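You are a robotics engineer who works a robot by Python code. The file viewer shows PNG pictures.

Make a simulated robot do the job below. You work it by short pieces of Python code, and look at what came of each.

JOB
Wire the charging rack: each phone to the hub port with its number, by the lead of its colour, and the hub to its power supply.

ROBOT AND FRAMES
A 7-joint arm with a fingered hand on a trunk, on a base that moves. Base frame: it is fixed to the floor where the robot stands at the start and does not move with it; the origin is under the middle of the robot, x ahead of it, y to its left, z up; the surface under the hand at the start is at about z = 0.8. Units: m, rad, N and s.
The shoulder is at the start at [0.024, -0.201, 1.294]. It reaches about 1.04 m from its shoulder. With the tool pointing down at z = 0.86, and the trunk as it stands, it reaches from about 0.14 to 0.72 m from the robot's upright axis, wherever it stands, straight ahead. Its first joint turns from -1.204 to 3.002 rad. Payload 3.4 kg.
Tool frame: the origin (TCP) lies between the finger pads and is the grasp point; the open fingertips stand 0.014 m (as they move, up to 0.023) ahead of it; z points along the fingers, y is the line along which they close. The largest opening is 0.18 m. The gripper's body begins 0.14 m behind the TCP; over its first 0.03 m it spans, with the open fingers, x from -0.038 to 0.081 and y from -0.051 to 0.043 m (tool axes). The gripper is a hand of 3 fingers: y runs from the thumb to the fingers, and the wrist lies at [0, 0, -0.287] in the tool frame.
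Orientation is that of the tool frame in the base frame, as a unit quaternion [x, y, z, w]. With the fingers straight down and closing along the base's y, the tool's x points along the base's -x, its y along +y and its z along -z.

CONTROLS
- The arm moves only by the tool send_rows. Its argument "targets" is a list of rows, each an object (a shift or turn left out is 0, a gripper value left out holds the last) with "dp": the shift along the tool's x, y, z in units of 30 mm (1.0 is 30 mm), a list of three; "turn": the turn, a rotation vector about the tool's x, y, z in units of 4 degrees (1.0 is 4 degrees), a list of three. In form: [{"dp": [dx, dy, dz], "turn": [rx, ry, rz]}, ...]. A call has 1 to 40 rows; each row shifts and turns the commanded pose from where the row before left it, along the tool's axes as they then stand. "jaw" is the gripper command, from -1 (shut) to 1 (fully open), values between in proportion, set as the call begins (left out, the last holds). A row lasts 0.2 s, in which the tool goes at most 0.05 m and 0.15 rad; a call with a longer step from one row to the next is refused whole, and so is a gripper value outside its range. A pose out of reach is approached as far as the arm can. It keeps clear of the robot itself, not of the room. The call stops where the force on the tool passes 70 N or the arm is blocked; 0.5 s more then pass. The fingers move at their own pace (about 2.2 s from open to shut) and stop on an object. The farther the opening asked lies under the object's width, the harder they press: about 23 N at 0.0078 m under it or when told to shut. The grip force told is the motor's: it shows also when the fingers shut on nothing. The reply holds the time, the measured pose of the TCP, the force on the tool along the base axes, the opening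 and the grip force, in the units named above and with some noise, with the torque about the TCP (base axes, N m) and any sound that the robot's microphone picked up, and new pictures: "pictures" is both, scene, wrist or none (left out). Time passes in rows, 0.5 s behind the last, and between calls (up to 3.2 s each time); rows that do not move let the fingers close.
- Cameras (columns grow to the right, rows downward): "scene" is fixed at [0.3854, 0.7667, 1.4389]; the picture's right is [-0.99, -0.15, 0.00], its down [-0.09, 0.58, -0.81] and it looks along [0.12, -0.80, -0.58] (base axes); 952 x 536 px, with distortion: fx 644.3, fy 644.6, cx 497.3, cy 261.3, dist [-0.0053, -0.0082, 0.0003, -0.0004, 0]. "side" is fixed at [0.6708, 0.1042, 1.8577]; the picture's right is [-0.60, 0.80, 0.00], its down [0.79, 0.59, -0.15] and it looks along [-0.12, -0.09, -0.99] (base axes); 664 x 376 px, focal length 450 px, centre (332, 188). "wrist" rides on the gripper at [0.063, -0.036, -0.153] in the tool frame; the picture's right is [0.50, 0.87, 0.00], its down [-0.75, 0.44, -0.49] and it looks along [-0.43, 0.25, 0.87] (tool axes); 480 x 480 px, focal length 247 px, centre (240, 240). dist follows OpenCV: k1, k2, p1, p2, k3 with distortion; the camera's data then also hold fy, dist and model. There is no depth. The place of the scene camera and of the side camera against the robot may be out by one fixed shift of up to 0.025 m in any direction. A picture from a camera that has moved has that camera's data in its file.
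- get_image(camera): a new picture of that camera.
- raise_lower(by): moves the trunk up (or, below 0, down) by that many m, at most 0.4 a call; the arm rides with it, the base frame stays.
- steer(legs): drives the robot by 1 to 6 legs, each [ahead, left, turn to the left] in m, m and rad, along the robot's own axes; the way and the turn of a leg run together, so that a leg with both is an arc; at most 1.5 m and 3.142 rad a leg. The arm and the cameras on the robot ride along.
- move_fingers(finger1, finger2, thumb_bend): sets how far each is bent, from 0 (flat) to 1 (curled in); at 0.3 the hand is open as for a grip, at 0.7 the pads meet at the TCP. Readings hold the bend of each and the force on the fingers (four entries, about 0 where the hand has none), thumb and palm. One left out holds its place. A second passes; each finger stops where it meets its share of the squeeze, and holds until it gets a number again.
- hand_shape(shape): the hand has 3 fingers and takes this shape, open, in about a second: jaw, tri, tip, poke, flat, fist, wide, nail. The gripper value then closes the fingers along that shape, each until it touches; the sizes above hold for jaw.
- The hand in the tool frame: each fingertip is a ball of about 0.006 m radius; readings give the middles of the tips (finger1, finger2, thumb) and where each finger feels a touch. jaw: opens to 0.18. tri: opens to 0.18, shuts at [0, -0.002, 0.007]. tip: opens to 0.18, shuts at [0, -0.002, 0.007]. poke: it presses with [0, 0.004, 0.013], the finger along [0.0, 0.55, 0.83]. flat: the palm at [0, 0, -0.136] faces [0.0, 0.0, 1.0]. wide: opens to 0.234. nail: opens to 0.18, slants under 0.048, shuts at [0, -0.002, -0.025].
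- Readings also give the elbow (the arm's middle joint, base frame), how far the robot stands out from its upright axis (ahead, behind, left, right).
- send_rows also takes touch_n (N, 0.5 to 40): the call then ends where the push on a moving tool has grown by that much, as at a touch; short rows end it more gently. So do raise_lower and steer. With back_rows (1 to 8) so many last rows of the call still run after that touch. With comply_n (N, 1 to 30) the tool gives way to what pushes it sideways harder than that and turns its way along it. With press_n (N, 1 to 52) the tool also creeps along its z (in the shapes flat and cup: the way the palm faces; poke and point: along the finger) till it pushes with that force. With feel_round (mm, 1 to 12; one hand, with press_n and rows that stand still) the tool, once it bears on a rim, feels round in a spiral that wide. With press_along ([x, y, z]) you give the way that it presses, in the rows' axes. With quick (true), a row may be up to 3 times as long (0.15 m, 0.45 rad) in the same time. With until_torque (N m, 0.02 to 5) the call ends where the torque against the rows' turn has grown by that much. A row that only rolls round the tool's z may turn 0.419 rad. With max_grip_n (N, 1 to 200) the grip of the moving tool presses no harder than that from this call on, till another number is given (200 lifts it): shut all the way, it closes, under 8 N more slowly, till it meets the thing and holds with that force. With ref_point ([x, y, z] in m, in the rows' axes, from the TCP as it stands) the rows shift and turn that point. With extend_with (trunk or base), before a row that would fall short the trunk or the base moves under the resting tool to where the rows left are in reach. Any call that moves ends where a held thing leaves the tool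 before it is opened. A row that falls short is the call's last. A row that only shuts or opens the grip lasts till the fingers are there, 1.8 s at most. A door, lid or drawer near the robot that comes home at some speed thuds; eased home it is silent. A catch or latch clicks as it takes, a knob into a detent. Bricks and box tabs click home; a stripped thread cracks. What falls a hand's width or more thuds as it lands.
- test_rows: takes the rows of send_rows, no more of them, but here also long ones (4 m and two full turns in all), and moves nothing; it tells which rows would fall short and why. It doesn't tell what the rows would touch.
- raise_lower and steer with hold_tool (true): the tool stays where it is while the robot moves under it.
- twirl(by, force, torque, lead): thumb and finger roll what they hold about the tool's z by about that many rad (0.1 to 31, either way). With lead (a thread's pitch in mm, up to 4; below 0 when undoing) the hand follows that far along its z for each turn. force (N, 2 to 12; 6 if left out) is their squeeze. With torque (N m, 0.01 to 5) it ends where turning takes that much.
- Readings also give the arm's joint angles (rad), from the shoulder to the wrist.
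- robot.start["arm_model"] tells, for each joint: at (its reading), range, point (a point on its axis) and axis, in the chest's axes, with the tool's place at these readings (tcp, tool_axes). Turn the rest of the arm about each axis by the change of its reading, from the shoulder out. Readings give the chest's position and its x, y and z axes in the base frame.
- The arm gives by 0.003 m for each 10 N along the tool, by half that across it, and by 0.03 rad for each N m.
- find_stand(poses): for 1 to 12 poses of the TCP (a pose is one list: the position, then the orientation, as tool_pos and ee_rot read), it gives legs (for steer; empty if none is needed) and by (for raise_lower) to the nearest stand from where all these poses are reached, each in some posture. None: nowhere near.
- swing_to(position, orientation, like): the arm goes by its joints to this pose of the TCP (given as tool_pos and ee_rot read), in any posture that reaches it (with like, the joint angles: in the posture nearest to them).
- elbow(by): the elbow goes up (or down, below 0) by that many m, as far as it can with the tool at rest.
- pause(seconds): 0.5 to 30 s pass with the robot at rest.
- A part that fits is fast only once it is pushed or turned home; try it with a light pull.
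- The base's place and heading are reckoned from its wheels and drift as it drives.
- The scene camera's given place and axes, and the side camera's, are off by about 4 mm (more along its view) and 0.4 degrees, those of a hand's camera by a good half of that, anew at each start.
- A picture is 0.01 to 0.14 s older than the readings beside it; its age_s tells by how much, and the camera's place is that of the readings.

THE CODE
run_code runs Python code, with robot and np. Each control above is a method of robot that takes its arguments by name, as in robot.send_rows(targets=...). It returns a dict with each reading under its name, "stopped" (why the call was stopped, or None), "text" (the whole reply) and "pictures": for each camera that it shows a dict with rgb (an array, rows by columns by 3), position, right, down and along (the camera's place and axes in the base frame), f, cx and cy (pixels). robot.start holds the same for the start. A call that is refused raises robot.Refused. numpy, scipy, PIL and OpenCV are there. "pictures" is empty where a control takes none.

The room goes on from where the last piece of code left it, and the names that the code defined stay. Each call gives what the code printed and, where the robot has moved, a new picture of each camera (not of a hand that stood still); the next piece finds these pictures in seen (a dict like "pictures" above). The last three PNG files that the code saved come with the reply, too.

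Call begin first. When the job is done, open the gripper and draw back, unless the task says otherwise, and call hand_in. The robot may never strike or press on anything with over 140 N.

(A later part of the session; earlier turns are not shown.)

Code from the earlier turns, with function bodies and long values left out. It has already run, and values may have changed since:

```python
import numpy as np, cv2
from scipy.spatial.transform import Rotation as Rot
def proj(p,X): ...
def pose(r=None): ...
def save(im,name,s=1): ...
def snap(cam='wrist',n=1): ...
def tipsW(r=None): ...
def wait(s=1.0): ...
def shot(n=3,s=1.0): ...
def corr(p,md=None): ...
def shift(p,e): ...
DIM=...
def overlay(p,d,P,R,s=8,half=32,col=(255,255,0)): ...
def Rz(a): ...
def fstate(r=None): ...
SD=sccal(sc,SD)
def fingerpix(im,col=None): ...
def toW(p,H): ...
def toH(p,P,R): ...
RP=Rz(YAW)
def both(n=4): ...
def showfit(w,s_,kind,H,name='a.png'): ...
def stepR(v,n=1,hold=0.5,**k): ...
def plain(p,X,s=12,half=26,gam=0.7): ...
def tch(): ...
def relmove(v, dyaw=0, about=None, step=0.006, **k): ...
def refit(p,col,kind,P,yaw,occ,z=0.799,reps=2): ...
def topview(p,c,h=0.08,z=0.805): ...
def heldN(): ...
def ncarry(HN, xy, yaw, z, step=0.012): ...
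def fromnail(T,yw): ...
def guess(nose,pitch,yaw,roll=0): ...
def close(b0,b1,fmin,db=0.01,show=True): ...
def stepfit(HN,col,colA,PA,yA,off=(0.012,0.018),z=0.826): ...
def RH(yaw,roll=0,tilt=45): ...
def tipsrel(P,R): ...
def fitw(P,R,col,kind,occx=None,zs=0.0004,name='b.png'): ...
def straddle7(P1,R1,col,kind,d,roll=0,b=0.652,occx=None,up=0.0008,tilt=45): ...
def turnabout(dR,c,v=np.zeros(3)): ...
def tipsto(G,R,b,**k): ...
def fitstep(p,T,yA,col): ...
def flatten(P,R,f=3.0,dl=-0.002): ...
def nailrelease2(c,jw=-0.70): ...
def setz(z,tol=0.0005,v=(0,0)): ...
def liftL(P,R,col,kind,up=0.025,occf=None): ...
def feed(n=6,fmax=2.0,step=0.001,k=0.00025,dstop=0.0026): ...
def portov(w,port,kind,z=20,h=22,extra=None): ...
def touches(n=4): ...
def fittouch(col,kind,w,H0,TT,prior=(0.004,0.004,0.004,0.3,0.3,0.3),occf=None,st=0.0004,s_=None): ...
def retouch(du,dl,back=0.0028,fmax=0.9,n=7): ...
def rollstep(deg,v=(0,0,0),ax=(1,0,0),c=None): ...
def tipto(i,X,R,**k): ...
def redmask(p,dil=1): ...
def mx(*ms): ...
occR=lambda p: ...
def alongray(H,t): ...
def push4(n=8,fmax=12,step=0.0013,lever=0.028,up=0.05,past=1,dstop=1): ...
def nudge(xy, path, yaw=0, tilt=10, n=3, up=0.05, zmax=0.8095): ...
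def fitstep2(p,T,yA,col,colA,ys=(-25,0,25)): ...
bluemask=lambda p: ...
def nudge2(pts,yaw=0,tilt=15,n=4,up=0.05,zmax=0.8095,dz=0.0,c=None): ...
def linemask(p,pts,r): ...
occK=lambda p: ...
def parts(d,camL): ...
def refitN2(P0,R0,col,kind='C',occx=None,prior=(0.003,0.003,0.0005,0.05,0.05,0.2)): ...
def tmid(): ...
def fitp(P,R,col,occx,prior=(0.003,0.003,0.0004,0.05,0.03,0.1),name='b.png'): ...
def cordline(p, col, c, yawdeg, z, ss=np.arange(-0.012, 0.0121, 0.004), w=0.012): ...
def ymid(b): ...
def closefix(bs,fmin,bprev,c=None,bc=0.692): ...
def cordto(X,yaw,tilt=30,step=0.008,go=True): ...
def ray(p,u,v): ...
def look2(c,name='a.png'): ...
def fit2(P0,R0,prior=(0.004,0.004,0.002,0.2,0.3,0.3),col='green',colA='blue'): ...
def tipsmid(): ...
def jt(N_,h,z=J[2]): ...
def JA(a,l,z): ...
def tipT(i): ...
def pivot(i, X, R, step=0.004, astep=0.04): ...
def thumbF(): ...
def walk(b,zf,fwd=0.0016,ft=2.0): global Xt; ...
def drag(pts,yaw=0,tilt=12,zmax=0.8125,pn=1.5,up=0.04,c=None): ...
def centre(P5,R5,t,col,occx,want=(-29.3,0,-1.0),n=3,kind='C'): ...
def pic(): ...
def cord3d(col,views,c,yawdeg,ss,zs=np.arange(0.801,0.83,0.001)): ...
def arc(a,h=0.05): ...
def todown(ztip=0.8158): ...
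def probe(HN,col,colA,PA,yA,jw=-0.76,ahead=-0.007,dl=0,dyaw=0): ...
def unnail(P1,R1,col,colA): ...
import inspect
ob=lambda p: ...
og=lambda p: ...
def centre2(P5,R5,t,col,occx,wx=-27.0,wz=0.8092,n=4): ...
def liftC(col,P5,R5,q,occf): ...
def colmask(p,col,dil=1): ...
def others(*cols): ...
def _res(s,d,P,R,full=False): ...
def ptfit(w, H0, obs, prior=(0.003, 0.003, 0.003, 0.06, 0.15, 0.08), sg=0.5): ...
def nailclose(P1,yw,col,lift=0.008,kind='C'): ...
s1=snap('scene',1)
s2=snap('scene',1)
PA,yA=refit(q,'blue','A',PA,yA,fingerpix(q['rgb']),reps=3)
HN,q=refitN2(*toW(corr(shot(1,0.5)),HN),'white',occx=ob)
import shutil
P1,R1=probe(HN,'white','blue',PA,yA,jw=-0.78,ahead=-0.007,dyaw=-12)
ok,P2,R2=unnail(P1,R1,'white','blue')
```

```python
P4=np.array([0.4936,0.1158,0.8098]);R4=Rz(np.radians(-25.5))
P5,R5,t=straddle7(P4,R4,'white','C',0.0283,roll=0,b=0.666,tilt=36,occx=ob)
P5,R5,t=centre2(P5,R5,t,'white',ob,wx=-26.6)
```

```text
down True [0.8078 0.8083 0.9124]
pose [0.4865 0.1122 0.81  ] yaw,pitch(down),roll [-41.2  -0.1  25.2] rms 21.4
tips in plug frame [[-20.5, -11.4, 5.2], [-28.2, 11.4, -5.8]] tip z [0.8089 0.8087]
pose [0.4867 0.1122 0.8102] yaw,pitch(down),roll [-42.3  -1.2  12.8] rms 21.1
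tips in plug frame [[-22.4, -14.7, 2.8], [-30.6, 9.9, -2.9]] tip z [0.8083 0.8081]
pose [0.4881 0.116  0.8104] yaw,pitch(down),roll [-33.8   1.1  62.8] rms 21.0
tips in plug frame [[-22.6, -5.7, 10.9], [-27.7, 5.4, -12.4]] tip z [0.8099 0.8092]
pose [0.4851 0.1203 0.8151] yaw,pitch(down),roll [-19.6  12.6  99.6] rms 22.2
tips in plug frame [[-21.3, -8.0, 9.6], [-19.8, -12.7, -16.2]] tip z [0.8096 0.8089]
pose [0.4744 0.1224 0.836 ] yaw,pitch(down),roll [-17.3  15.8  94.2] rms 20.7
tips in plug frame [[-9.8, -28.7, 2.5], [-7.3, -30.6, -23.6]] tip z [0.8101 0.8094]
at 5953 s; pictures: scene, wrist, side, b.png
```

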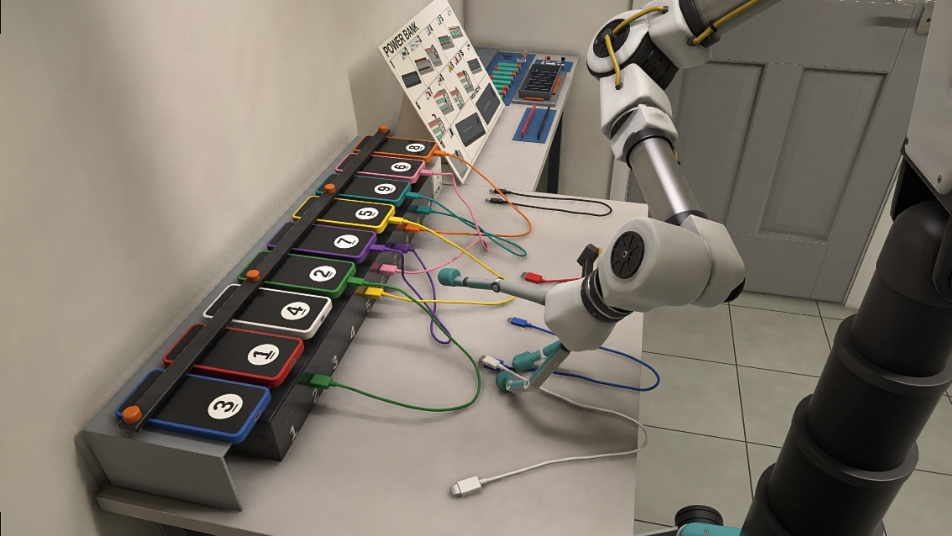

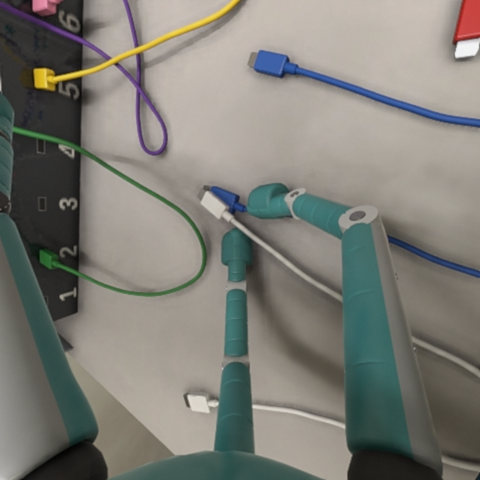

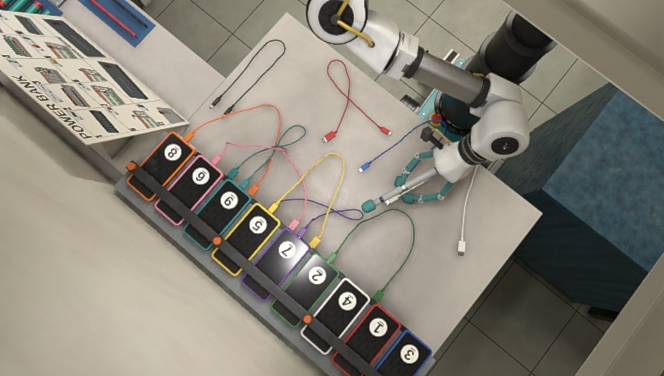

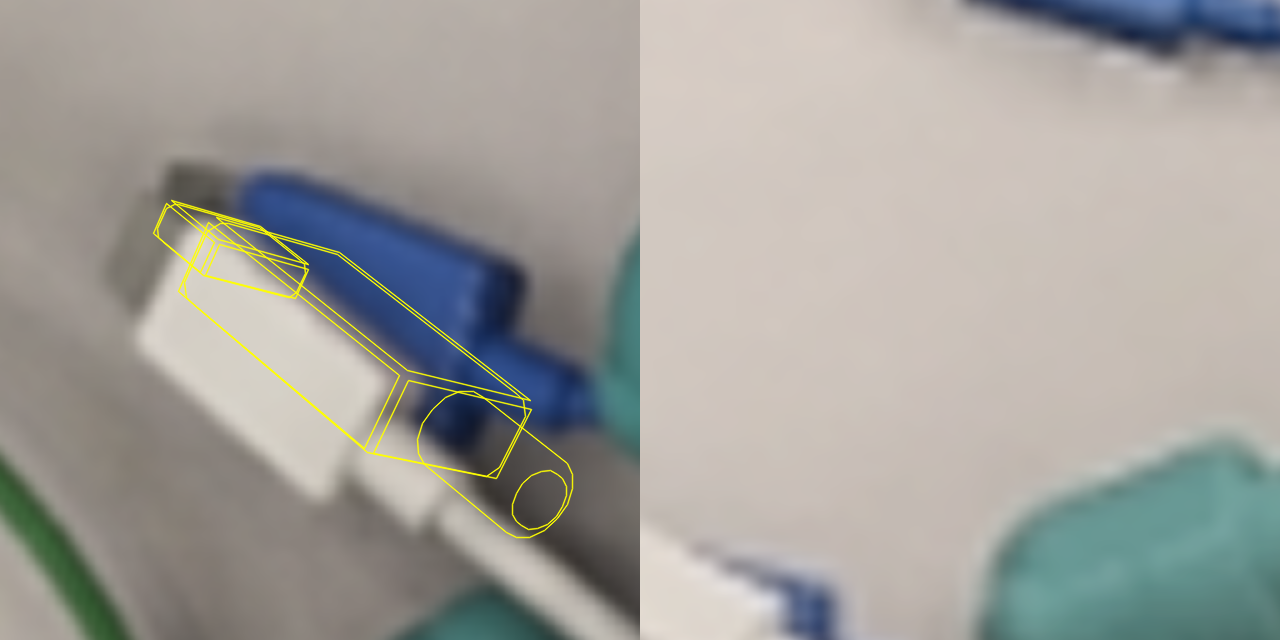

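```python
q=corr(shot(4,0.5));s_=shift(snap('scene',5),SD);cW=np.array([0.483,0.127,0.811])
save(np.hstack([plain(q,cW,12,27),plain(s_,cW,18,18),np.pad(topview(q,cW[:2],0.06,0.8125),((0,8),(0,0),(0,0)))]),'a.png');print(tipsW())
```

```text
[[0.4573 0.1263 0.8101]
 [0.4674 0.1506 0.8094]
 [0.5567 0.0933 0.9128]]
at 5954 s; pictures: scene, wrist, side, a.png
```

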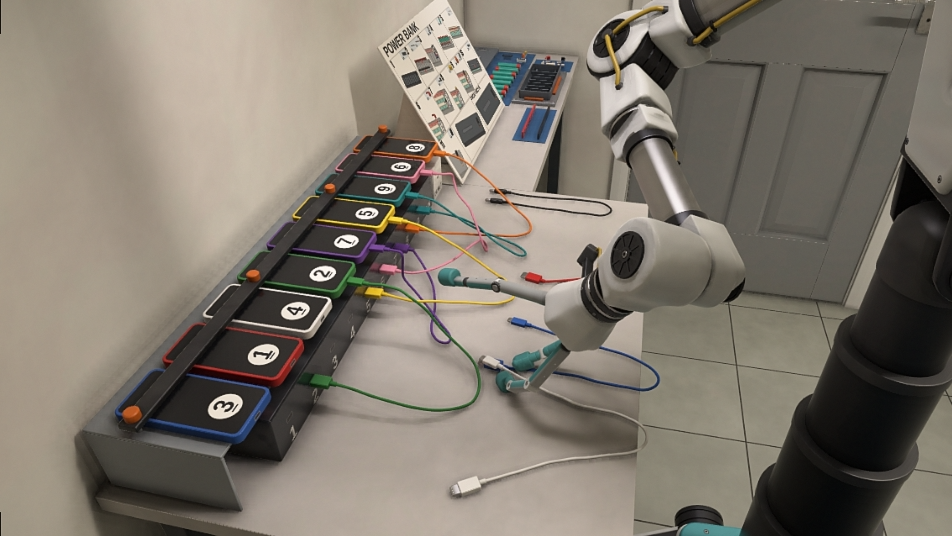

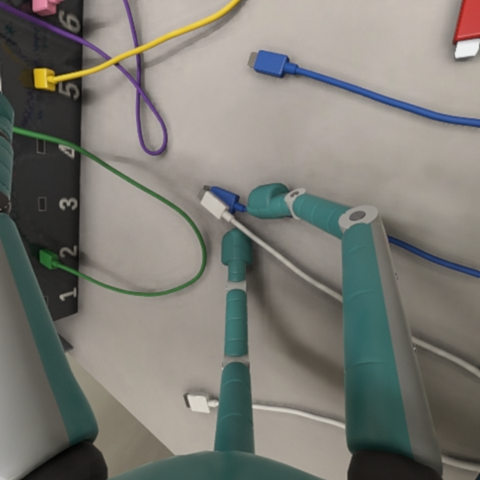

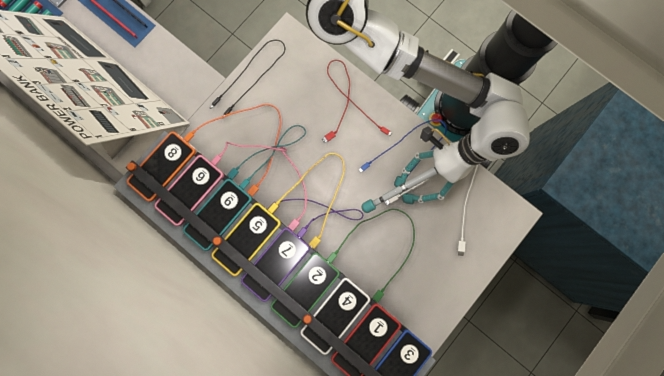

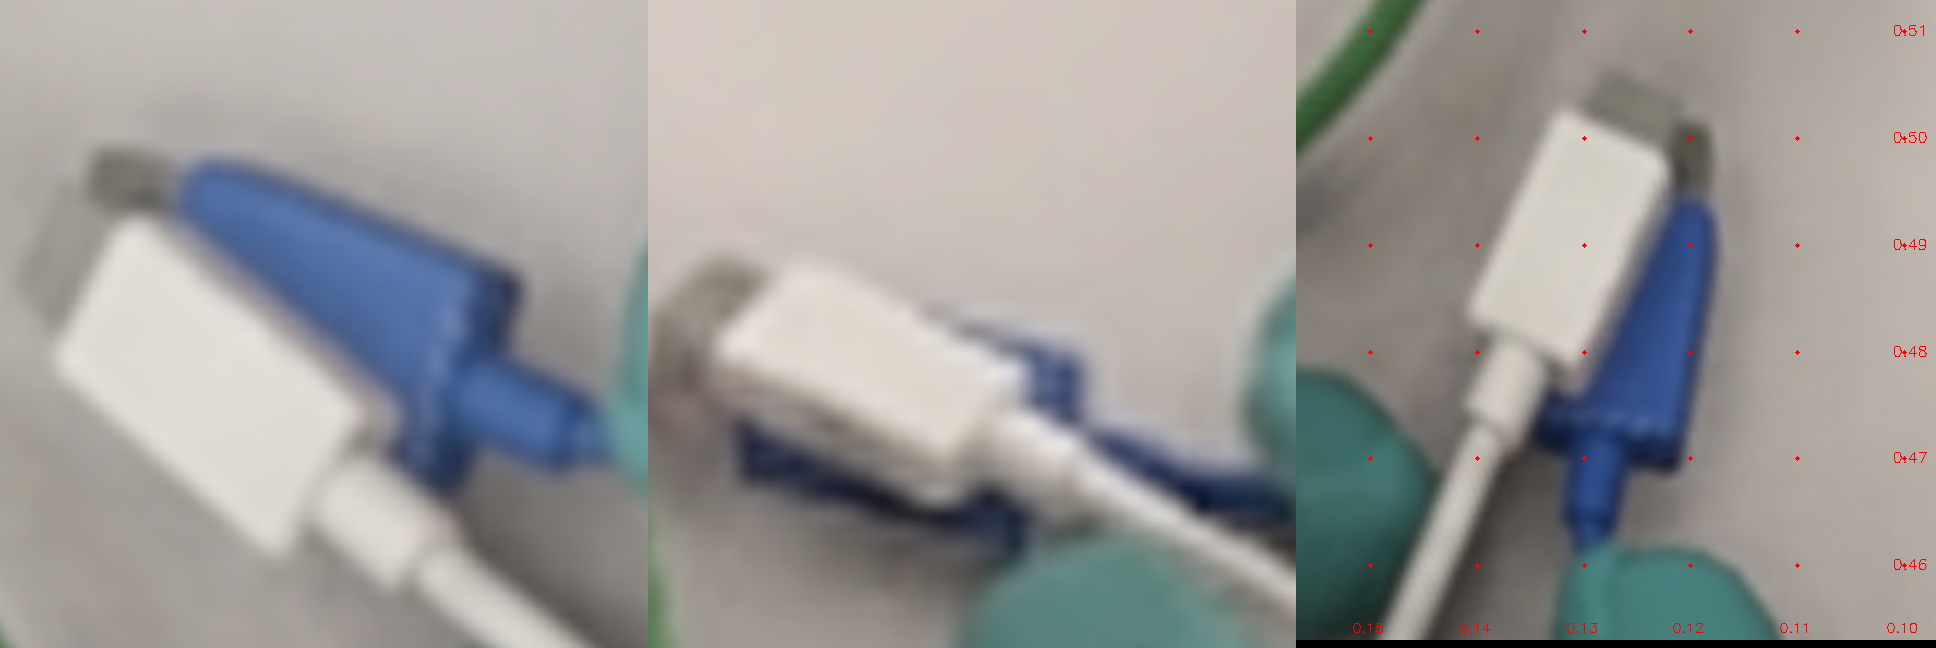

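```python
from scipy.optimize import least_squares
from scipy.ndimage import map_coordinates
def edgepts(kind,ins=0.0004):
    d=DIM[kind];L,W,h=d['L'],d['W']/2-ins,d['H']/2-0.0001;X=[];N=[]
    for s in np.linspace(-L+0.002,-0.002,10):
        for sg in(-1,1): X.append([s,sg*W,h]);N.append([0,sg,0])
    for l in np.linspace(-W+0.0012,W-0.0012,7):
        X.append([-ins,l,h]);N.append([1,0,0]);X.append([-L+ins,l,h]);N.append([-1,0,0])
    return np.array(X),np.array(N,float)
def edgefit(pics,kind,P,R,prior,occs=None,rng=(3,2.5,2,1.5,1.5),extra=None,pol=1,wts=None):
    X,N=edgepts(kind);x=np.zeros(6);occs=occs or [fingerpix(p['rgb']) for p in pics];wts=wts or [1]*len(pics)
    PR=lambda x:(P+R.apply(x[:3]),R*Rot.from_rotvec(x[3:]))
    Ls=[cv2.GaussianBlur(p['rgb'].astype(float)[...,:2].mean(2),(0,0),0.5) for p in pics]
    for rg in rng:
        P1,R1=PR(x);O=[]
        for p,Lm,oc,wt in zip(pics,Ls,occs,wts):
            u=proj(p,P1+R1.apply(X));tg=proj(p,P1+R1.apply(X+0.001*np.cross([0,0,1],N)))-u;o=proj(p,P1+R1.apply(X+0.001*N))-u
            n=np.c_[tg[:,1],-tg[:,0]];n/=np.linalg.norm(n,axis=1)[:,None];n*=np.sign((n*o).sum(1))[:,None]
            s=np.arange(-rg-0.5,rg+0.51,0.1);U=u[:,None]+n[:,None]*s[None,:,None];pr=map_coordinates(Lm,[U[...,1],U[...,0]],order=3)
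            g=-pol*np.gradient(pr,0.1,axis=1)/np.maximum(pr.max(1,keepdims=True),30)*200;gw=g*np.exp(-0.5*(s/(rg*1.0))**2);k=gw.argmax(1);gm=g[np.arange(len(k)),k]
            for j in range(len(k)):
                a=max(0,k[j]-6);k[j]=a+g[j,a:k[j]+7].argmax()
            t=u+n*s[k][:,None];ok=(gm>6)&(np.abs(s[k])<rg+0.3)
            ti=np.round(t-0.7*n).astype(int);ok&=oc[ti[:,1],ti[:,0]]==0
            O.append((p,X[ok],n[ok],t[ok],wt*np.clip(gm[ok]/20,0.4,1)))
        def f(y):
            P1,R1=PR(y);r=[w_*((proj(p,P1+R1.apply(Xk))-t)*n).sum(1)/0.35 for p,Xk,n,t,w_ in O if len(Xk)]
            r=np.concatenate(r);r=np.sign(r)*np.sqrt(2*(np.sqrt(1+r*r)-1))
            return np.r_[r,y/np.array(prior)*1.5,extra(P1,R1) if extra else []]
        res=least_squares(f,x,x_scale=[1e-3]*3+[0.05]*3);x=res.x
    P1,R1=PR(x);print('edgefit',P1.round(4),R1.as_euler('ZYX',degrees=True).round(1),'n',[len(o[1]) for o in O],'rms %.2f'%np.sqrt(np.mean(res.fun[:sum(len(o[1]) for o in O)]**2)))
    return P1,R1
P5,R5=edgefit([q],'C',np.array([0.5003,0.1268,0.8098]),Rz(np.radians(-24)),(0.004,0.004,0.0002,0.02,0.02,0.2))
P6,R6=edgefit([q,s_],'C',P5,R5,(0.004,0.004,0.003,0.2,0.2,0.2))
save(np.hstack([overlay(q,DIM['C'],P5,R5,12,27),overlay(q,DIM['C'],P6,R6,12,27),overlay(s_,DIM['C'],P6,R6,18,18)]),'a.png');print(tipsrel(P5,R5)*1000)
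```

```text
edgefit [0.5007 0.1269 0.8099] [-24.8  -1.1   1.4] n [34] rms 1.50
edgefit [0.501  0.1272 0.81  ] [-24.3  -3.7   2.8] n [34, 34] rms 1.21
[[-38.9979 -17.7109   2.2422]
 [-40.0311   8.5828   0.95  ]]
at 5954 s; pictures: a.png
```

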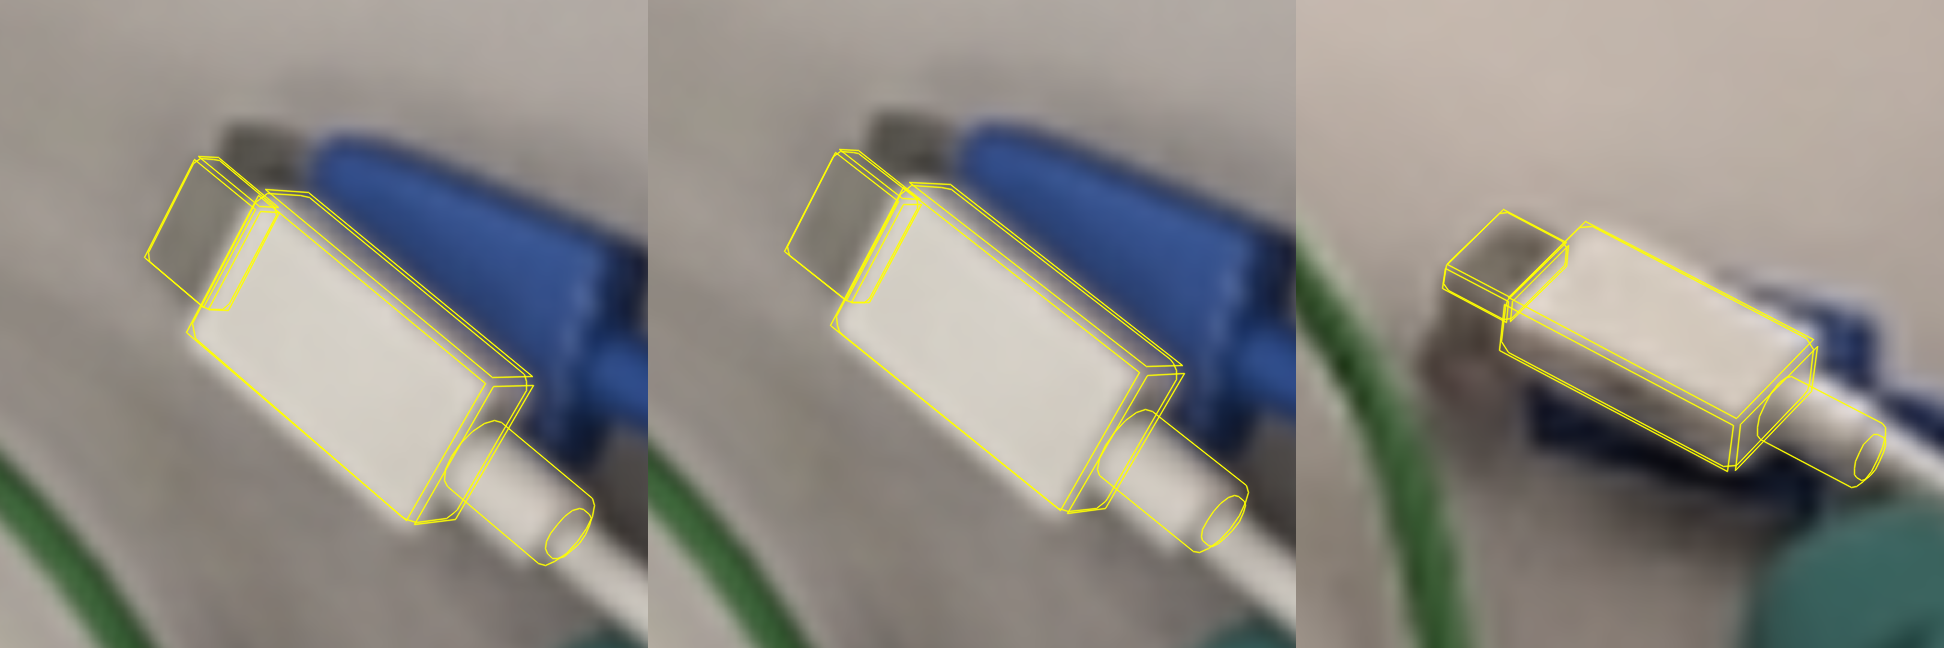

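```python
edgepts.__defaults__=(0.0001,)
def fitE(P,R,kind='C',name='b.png'):
    q=corr(shot(3,0.5));P2,R2=edgefit([q],kind,np.r_[P[:2],0.8098],Rz(R.as_euler('ZYX')[0]),(0.004,0.004,0.0002,0.02,0.02,0.2));t=tipsrel(P2,R2);print('tips in plug frame',(t*1000).round(1).tolist(),'tip z',tipsW()[:2,2].round(4))
    save(np.hstack([overlay(q,DIM[kind],P2,R2,10,32),plain(shift(snap('scene',3),SD),P2-R2.apply([0.01,0,0]),16,20)]),name);return P2,R2,t
Rh=Rz(np.radians(-25))
relmove([0,0,0.0012],step=0.002)
for k in range(3):
    relmove(Rh.apply([0,-0.0025,0]),step=0.001);P5,R5,t=fitE(P5,R5)
```

```text
edgefit [0.5    0.1282 0.8099] [-21.1  -0.8   1.1] n [34] rms 1.01
tips in plug frame [[-39.8, -17.1, 3.5], [-39.2, 9.2, 2.3]] tip z [0.8116 0.8109]
edgefit [0.4995 0.1264 0.8098] [-18.9  -0.1   1.1] n [34] rms 0.95
tips in plug frame [[-38.6, -16.6, 2.5], [-36.9, 9.7, 1.3]] tip z [0.8111 0.8104]
edgefit [0.4997 0.1271 0.8098] [-17.5  -0.3   1.1] n [34] rms 1.14
tips in plug frame [[-40.3, -17.6, 2.5], [-38.0, 8.6, 1.3]] tip z [0.811  0.8103]
at 5959 s; pictures: scene, wrist, side, b.png
```

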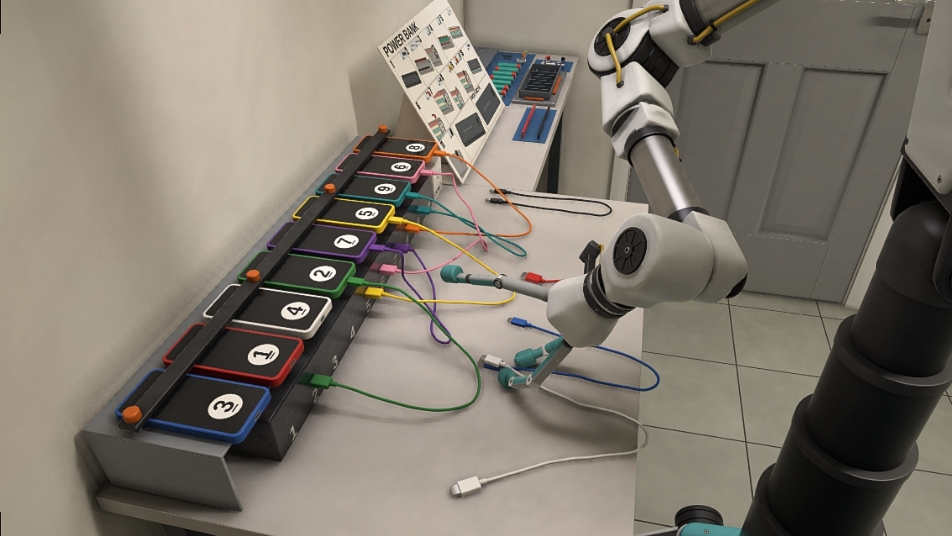

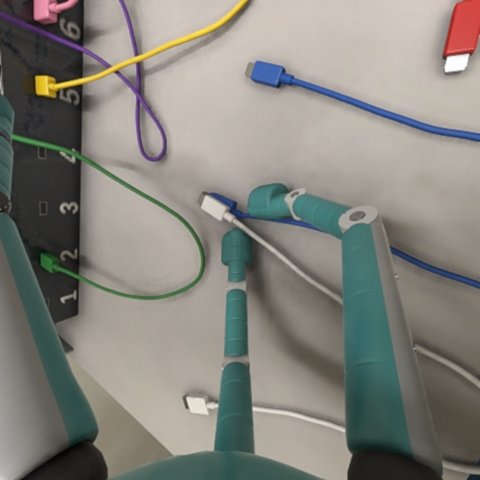

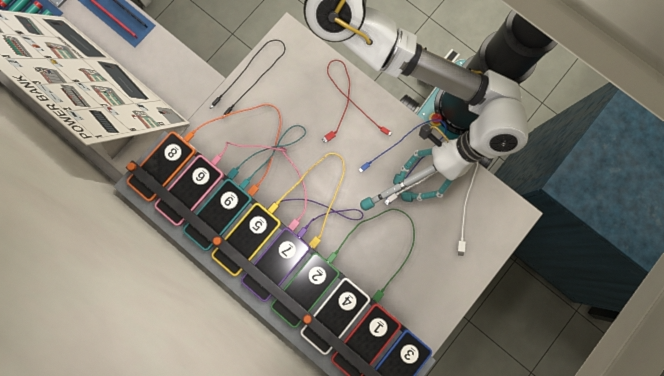

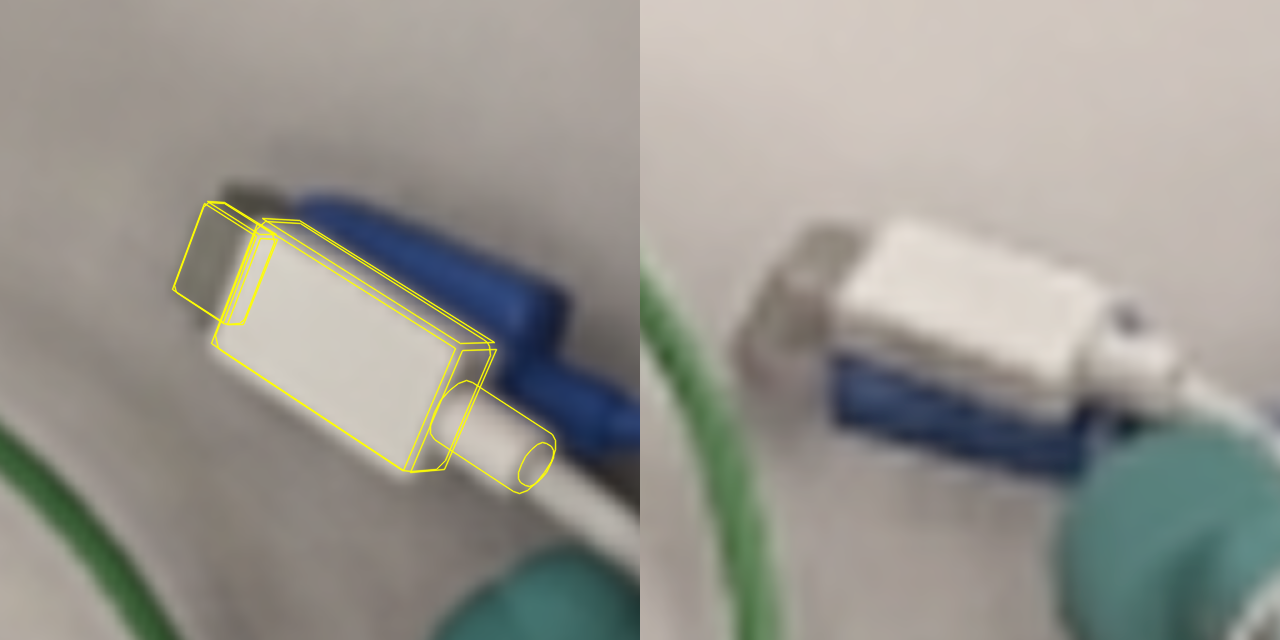

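```python
relmove(Rz(np.radians(-18)).apply([0,0.004,0]),step=0.001);P5,R5,t=fitE(P5,R5)
def handyaw(): 
    R=pose()[1];v=R.apply([1,0,0]);return np.arctan2(v[0],-v[1])
print(np.degrees(handyaw()))
dy=R5.as_euler('ZYX')[0]-handyaw()
if abs(dy)<0.2: relmove([0,0,0],dy*0.8,tipsW()[:2].mean(0),step=0.002)
def centreE(P5,R5,t,wx=-27.8,wz=0.8092,n=5,big=0.006):
    for k in range(n):
        e=np.array([wx/1e3,0,0])-t.mean(0);dz=wz-tipsW()[:2,2].mean()
        if abs(e[0])<0.0007 and abs(e[1])<0.0008 and abs(dz)<0.0006: break
        v=Rz(R5.as_euler('ZYX')[0]).apply([np.clip(e[0]*0.75,-big,big),np.clip(e[1]*0.7,-0.003,0.003),0]);v[2]=np.clip(0.6*dz,-0.001,0.001);relmove(v,step=0.0015);wait(0.5)
        P6,R6,t=fitE(P5,R5)
        if np.linalg.norm(P6-P5)>0.003: print('plug moved');return P6,R6,t
        P5,R5=P6,R6
    return P5,R5,t
P5,R5,t=fitE(P5,R5);P5,R5,t=centreE(P5,R5,t,wz=0.8101)
```

```text
edgefit [0.5008 0.1257 0.8098] [-17.2  -0.    1. ] n [34] rms 1.13
tips in plug frame [[-42.1, -13.9, 3.2], [-39.6, 12.3, 2.0]] tip z [0.8119 0.8112]
-25.752008462303223
edgefit [0.4996 0.1269 0.8098] [-17.1  -0.2   1.1] n [34] rms 1.00
tips in plug frame [[-37.7, -13.2, 3.3], [-38.2, 13.1, 2.1]] tip z [0.8119 0.8113]
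edgefit [0.4994 0.1256 0.8098] [-17.6  -0.1   1.2] n [34] rms 1.03
tips in plug frame [[-33.7, -12.4, 1.9], [-34.5, 13.9, 0.7]] tip z [0.8106 0.81  ]
edgefit [0.4992 0.1261 0.8098] [-17.3   0.    1.2] n [34] rms 0.96
tips in plug frame [[-29.6, -13.0, 0.9], [-30.2, 13.3, -0.3]] tip z [0.8096 0.809 ]
edgefit [0.4993 0.1276 0.8098] [-17.2   0.1   1.1] n [34] rms 0.95
tips in plug frame [[-25.0, -16.9, -0.1], [-25.6, 9.4, -1.3]] tip z [0.8086 0.808 ]
edgefit [0.4992 0.1262 0.8098] [-17.2   0.3   1.1] n [34] rms 0.87
tips in plug frame [[-29.4, -12.1, 2.1], [-30.0, 14.2, 1.0]] tip z [0.811  0.8104]
edgefit [0.4981 0.1274 0.8098] [-17.4   0.1   1.1] n [34] rms 0.97
tips in plug frame [[-25.6, -15.2, 2.9], [-26.3, 11.1, 1.7]] tip z [0.8116 0.811 ]
at 5972 s; pictures: scene, wrist, side, b.png
```

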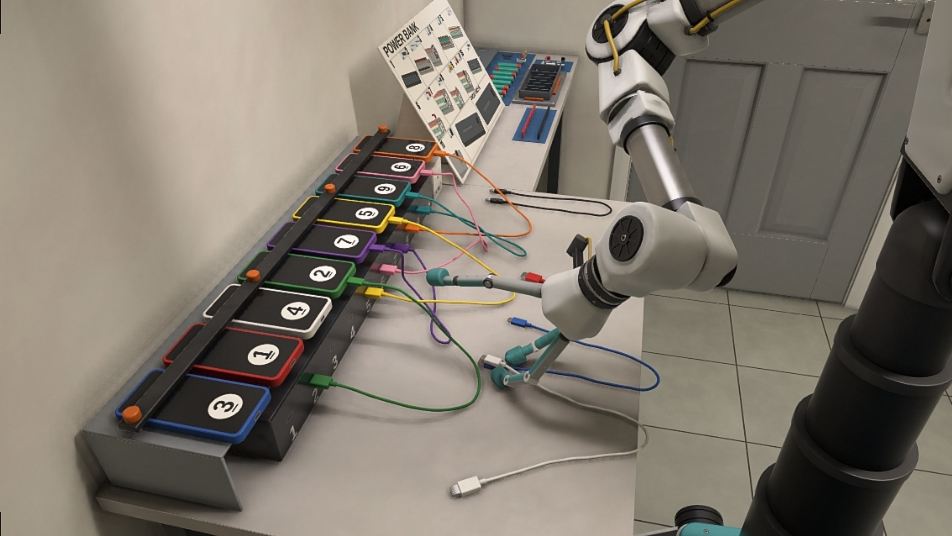

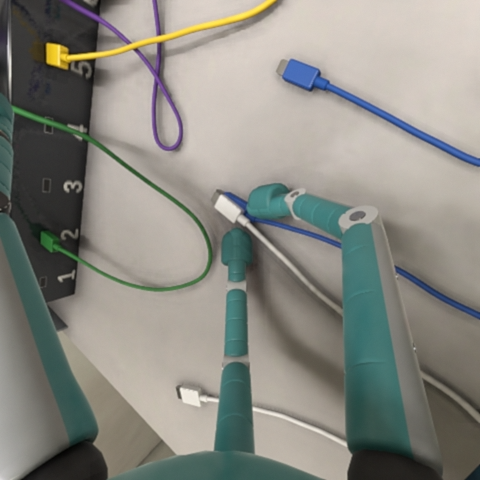

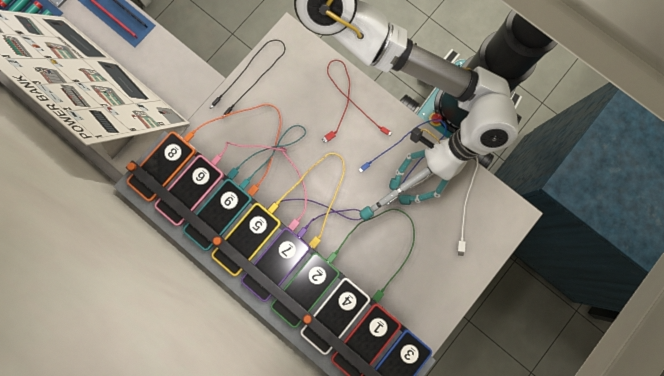

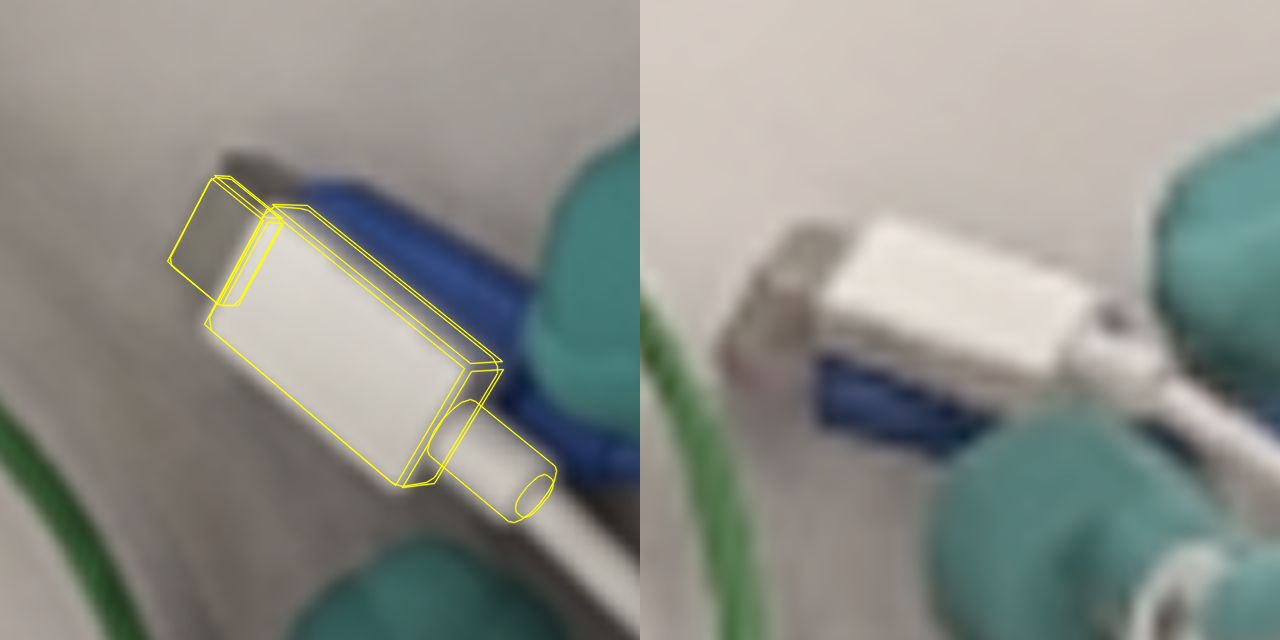

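```python
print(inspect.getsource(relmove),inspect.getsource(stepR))
def centreE(P5,R5,t,wx=-27.8,wz=0.8092,n=5,big=0.006,g=0.5,fit=None):
    fit=fit or fitE
    for k in range(n):
        e=np.array([wx/1e3,0,0])-t.mean(0);dz=wz-tipsW()[:2,2].mean()
        if abs(e[0])<0.0008 and abs(e[1])<0.0009 and abs(dz)<0.0007: print('centred');break
        v=Rz(R5.as_euler('ZYX')[0]).apply([np.clip(e[0]*g,-big,big),np.clip(e[1]*g,-0.003,0.003),0]);v[2]=np.clip(g*dz,-0.001,0.001);stepR(RP.inv().apply(v),hold=0);wait(0.5)
        P6,R6,t=fit(P5,R5)
        if np.linalg.norm(P6-P5)>0.003: print('plug moved');return P6,R6,t
        P5,R5=P6,R6
    return P5,R5,t
P5,R5,t=centreE(P5,R5,t,wz=0.8101,g=0.4)
```

```text
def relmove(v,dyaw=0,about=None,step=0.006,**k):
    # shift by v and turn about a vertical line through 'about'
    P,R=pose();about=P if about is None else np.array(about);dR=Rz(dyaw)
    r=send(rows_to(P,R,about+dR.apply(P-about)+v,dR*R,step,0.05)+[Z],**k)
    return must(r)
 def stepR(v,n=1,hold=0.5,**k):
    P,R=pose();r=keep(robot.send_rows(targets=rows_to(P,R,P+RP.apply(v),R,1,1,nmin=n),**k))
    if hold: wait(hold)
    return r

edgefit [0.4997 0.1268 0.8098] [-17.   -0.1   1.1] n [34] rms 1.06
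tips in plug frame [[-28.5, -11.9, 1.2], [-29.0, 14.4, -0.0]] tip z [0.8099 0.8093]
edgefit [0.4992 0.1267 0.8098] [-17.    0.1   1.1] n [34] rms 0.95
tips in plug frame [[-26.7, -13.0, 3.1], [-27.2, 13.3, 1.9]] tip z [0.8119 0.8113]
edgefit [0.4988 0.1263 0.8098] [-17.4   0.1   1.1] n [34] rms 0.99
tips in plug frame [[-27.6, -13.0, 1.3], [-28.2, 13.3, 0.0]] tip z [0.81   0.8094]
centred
at 5977 s; pictures: scene, wrist, side, b.png
```

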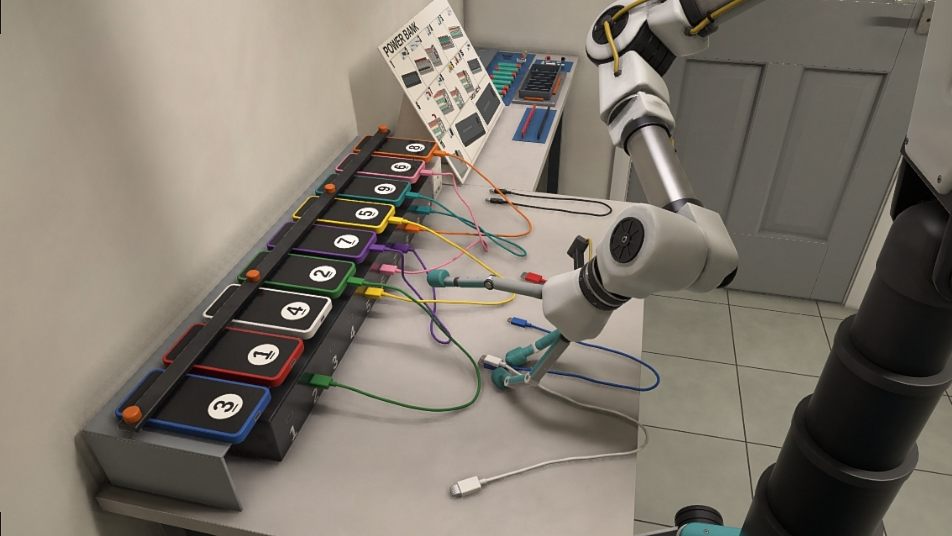

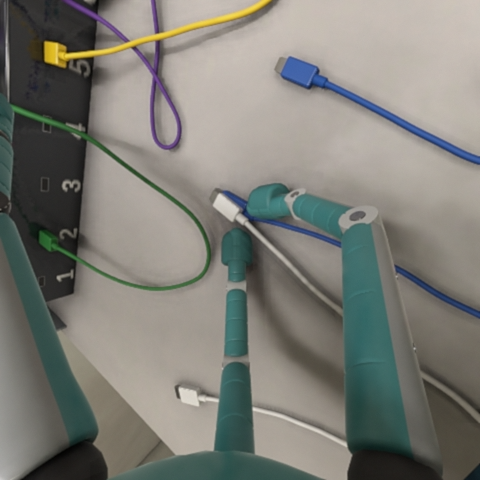

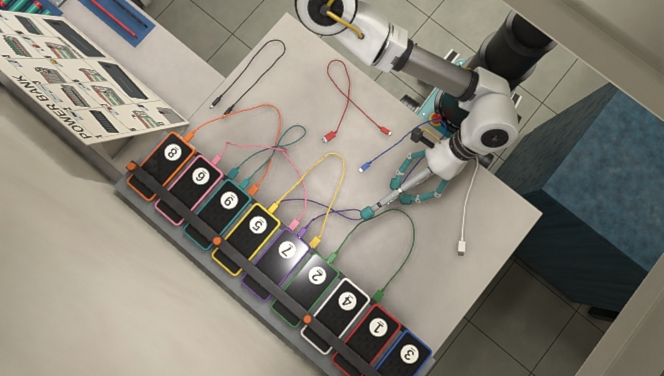

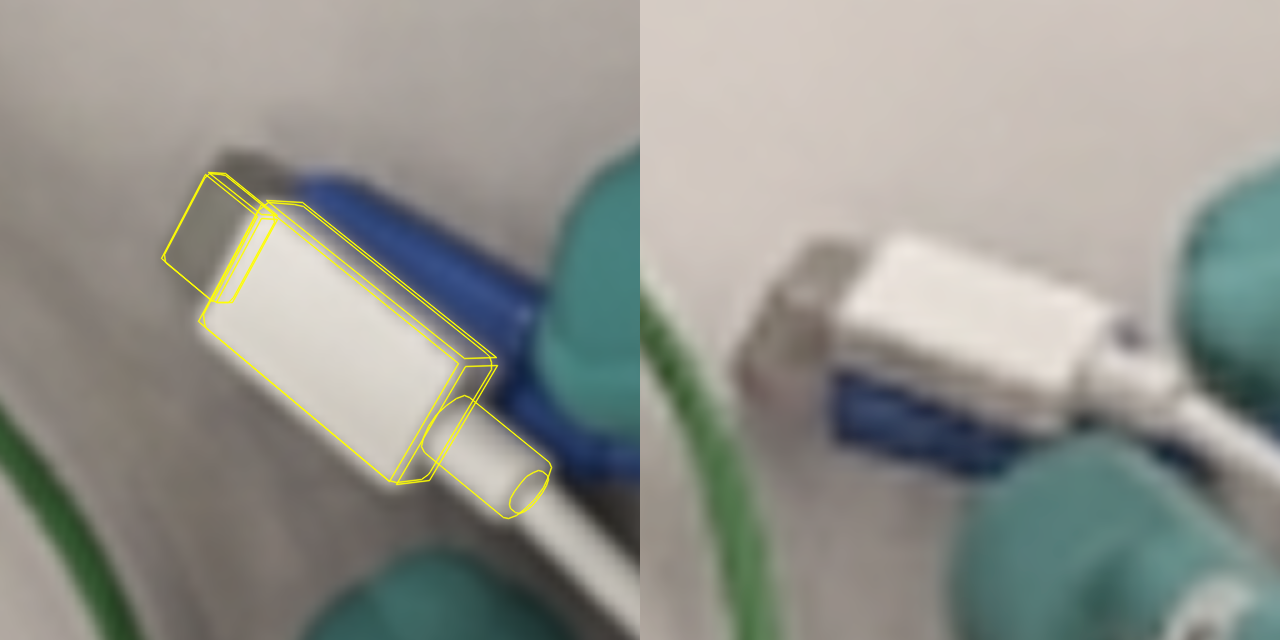

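```python
ok=close(0.678,0.705,3.2,db=0.008);tch()
q=corr(shot(3,0.5));s_=shift(snap('scene',4),SD)
save(np.hstack([plain(q,P5-R5.apply([0.015,0,0]),10,32),plain(s_,P5-R5.apply([0.015,0,0]),16,20)]),'b.png')
```

```text
0.678 [[10.7, 7.7, 6.7], [-11.6, 6.6, 7.1]] [0.0, 0.1] [0.67, 0.67] [0.8101 0.8103]
0.686 [[9.3, 5.5, 7.3], [-9.0, 5.2, 6.9]] [0.1, 0.0] [0.68, 0.68] [0.8109 0.8113]
0.694 [[7.8, 4.9, 5.7], [-8.3, 4.6, 5.5]] [2.7, 2.6] [0.69, 0.69] [0.8126 0.8128]
0.702 [[8.4, 3.4, 7.7], [-6.6, 2.4, 8.6]] [3.9, 3.7] [0.69, 0.69] [0.8119 0.8117]
   touch [[4.3, 4.0, 9.0], [-2.3, 4.1, 9.3]] below centre [1.4 1.5] tip z [0.8111 0.8117]
at 5983 s; pictures: scene, wrist, side, b.png
```

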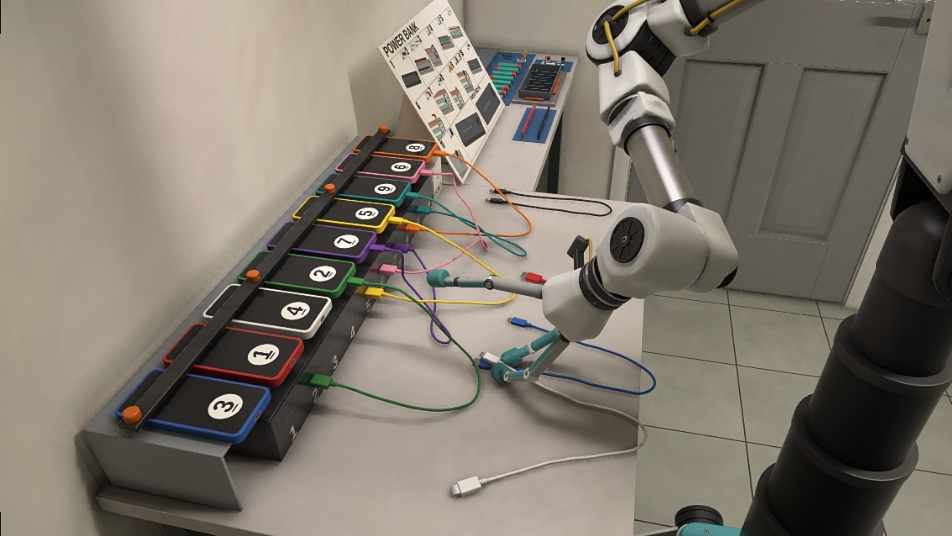

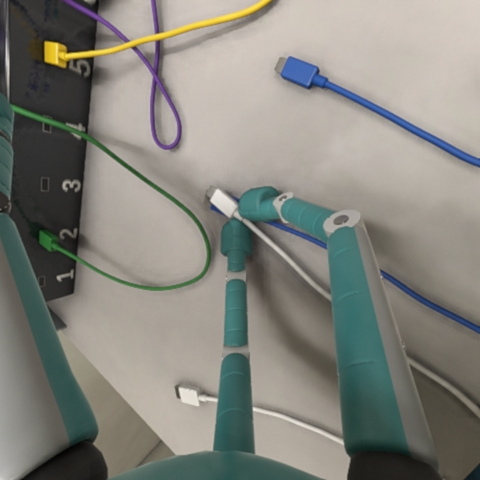

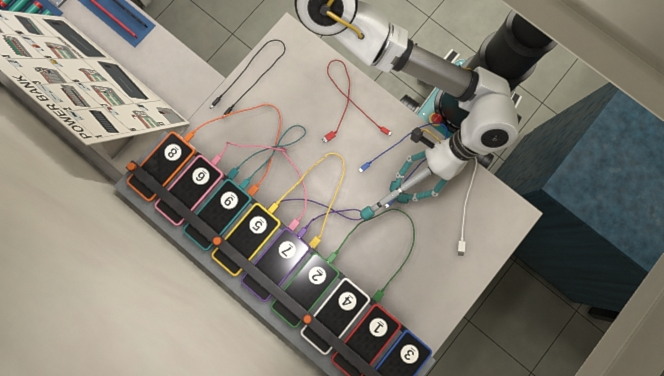

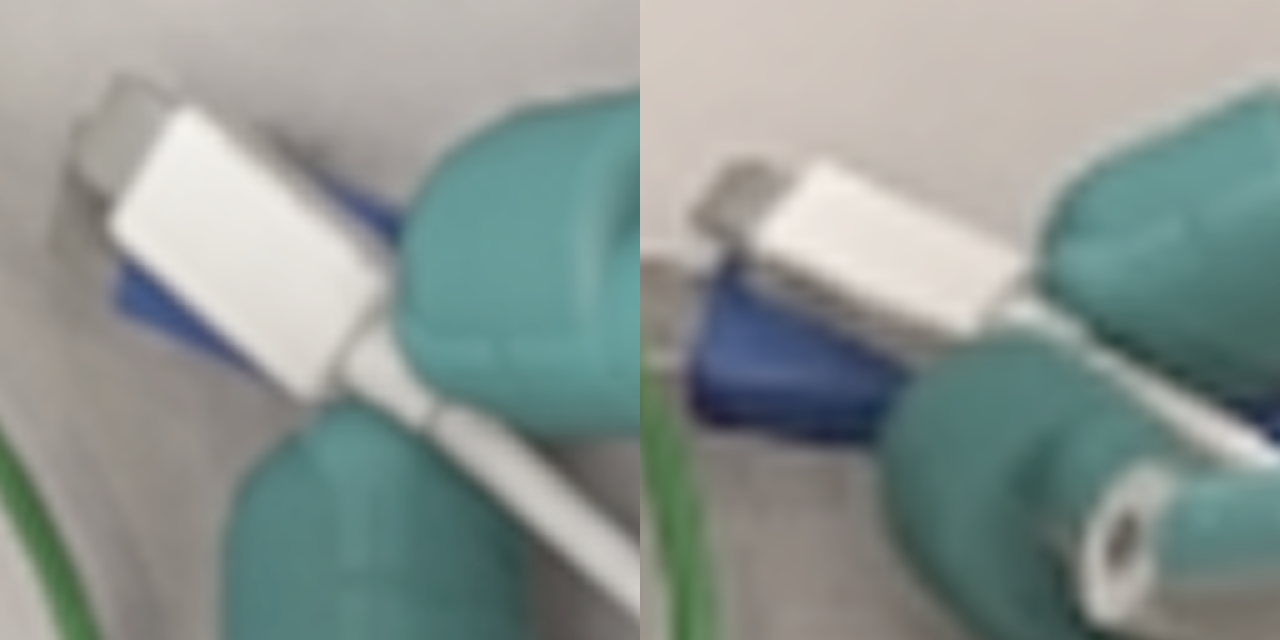

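```python
def edgehand(kind,w,s_,H0,TT=None,prior=(.003,.003,.003,.15,.2,.15),tz=0.0,occf=None,rng=(3,2.5,2,1.5,1.5)):
    P,R=toW(w,H0);Pt,Rt=w['tool'];occf=occf or (lambda p:fingerpix(p['rgb']));ex=None
    if TT is not None:
        TW=Pt+Rt.apply(TT)
        def ex(P,R):
            t=R.inv().apply(TW-P);return np.r_[t[:,1].mean()/0.0008,(t[:,2]-tz)/0.0015]
    pics=[w] if s_ is None else [w,s_]
    P,R=edgefit(pics,kind,P,R,prior,occs=[occf(p) for p in pics],extra=ex,rng=rng,wts=[1,0.8])
    if TT is not None: print('touch',(R.inv().apply(TW-P)*1000).round(1).tolist())
    return toH(w,P,R)
P6,R6=edgefit([q,s_],'C',P5+R5.apply([0.003,-0.003,0.003]),Rz(np.radians(-22))*Rot.from_rotvec([0,-0.08,0]),(0.004,0.004,0.003,0.2,0.2,0.2),rng=(4,3,2.5,2,1.5,1.5))
H0=toH(q,P6,R6)
relmove([0,0,0.008],step=0.002);relmove([0,0,0.017],step=0.004);fstate()
w,s_=both();TT=touches(3);H=edgehand('C',w,s_,H0,TT);showfit(w,s_,'C',H,'b.png');tch()
```

```text
edgefit [0.5011 0.1235 0.8112] [-20.4  -2.6   3.1] n [34, 33] rms 0.89
tips [[8.0, 4.8, 7.7], [-7.6, 4.0, 8.0], [0.1, -137.4, -15.4]] f 3.7 3.6 0.0 g 3.5 w 0.1284 F [0.1, -0.8, -0.5] z 0.8454
no rack features
edgefit [0.5009 0.1248 0.8344] [-19.5   2.    2. ] n [34, 30] rms 0.91
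touch [[-27.0, -5.2, 0.8], [-27.7, 0.9, 0.3]]
   touch [[3.9, 3.8, 9.3], [-2.3, 4.2, 8.8]] below centre [0.7 0.8] tip z [0.8365 0.8367]
at 5990 s; pictures: scene, wrist, side, b.png
```

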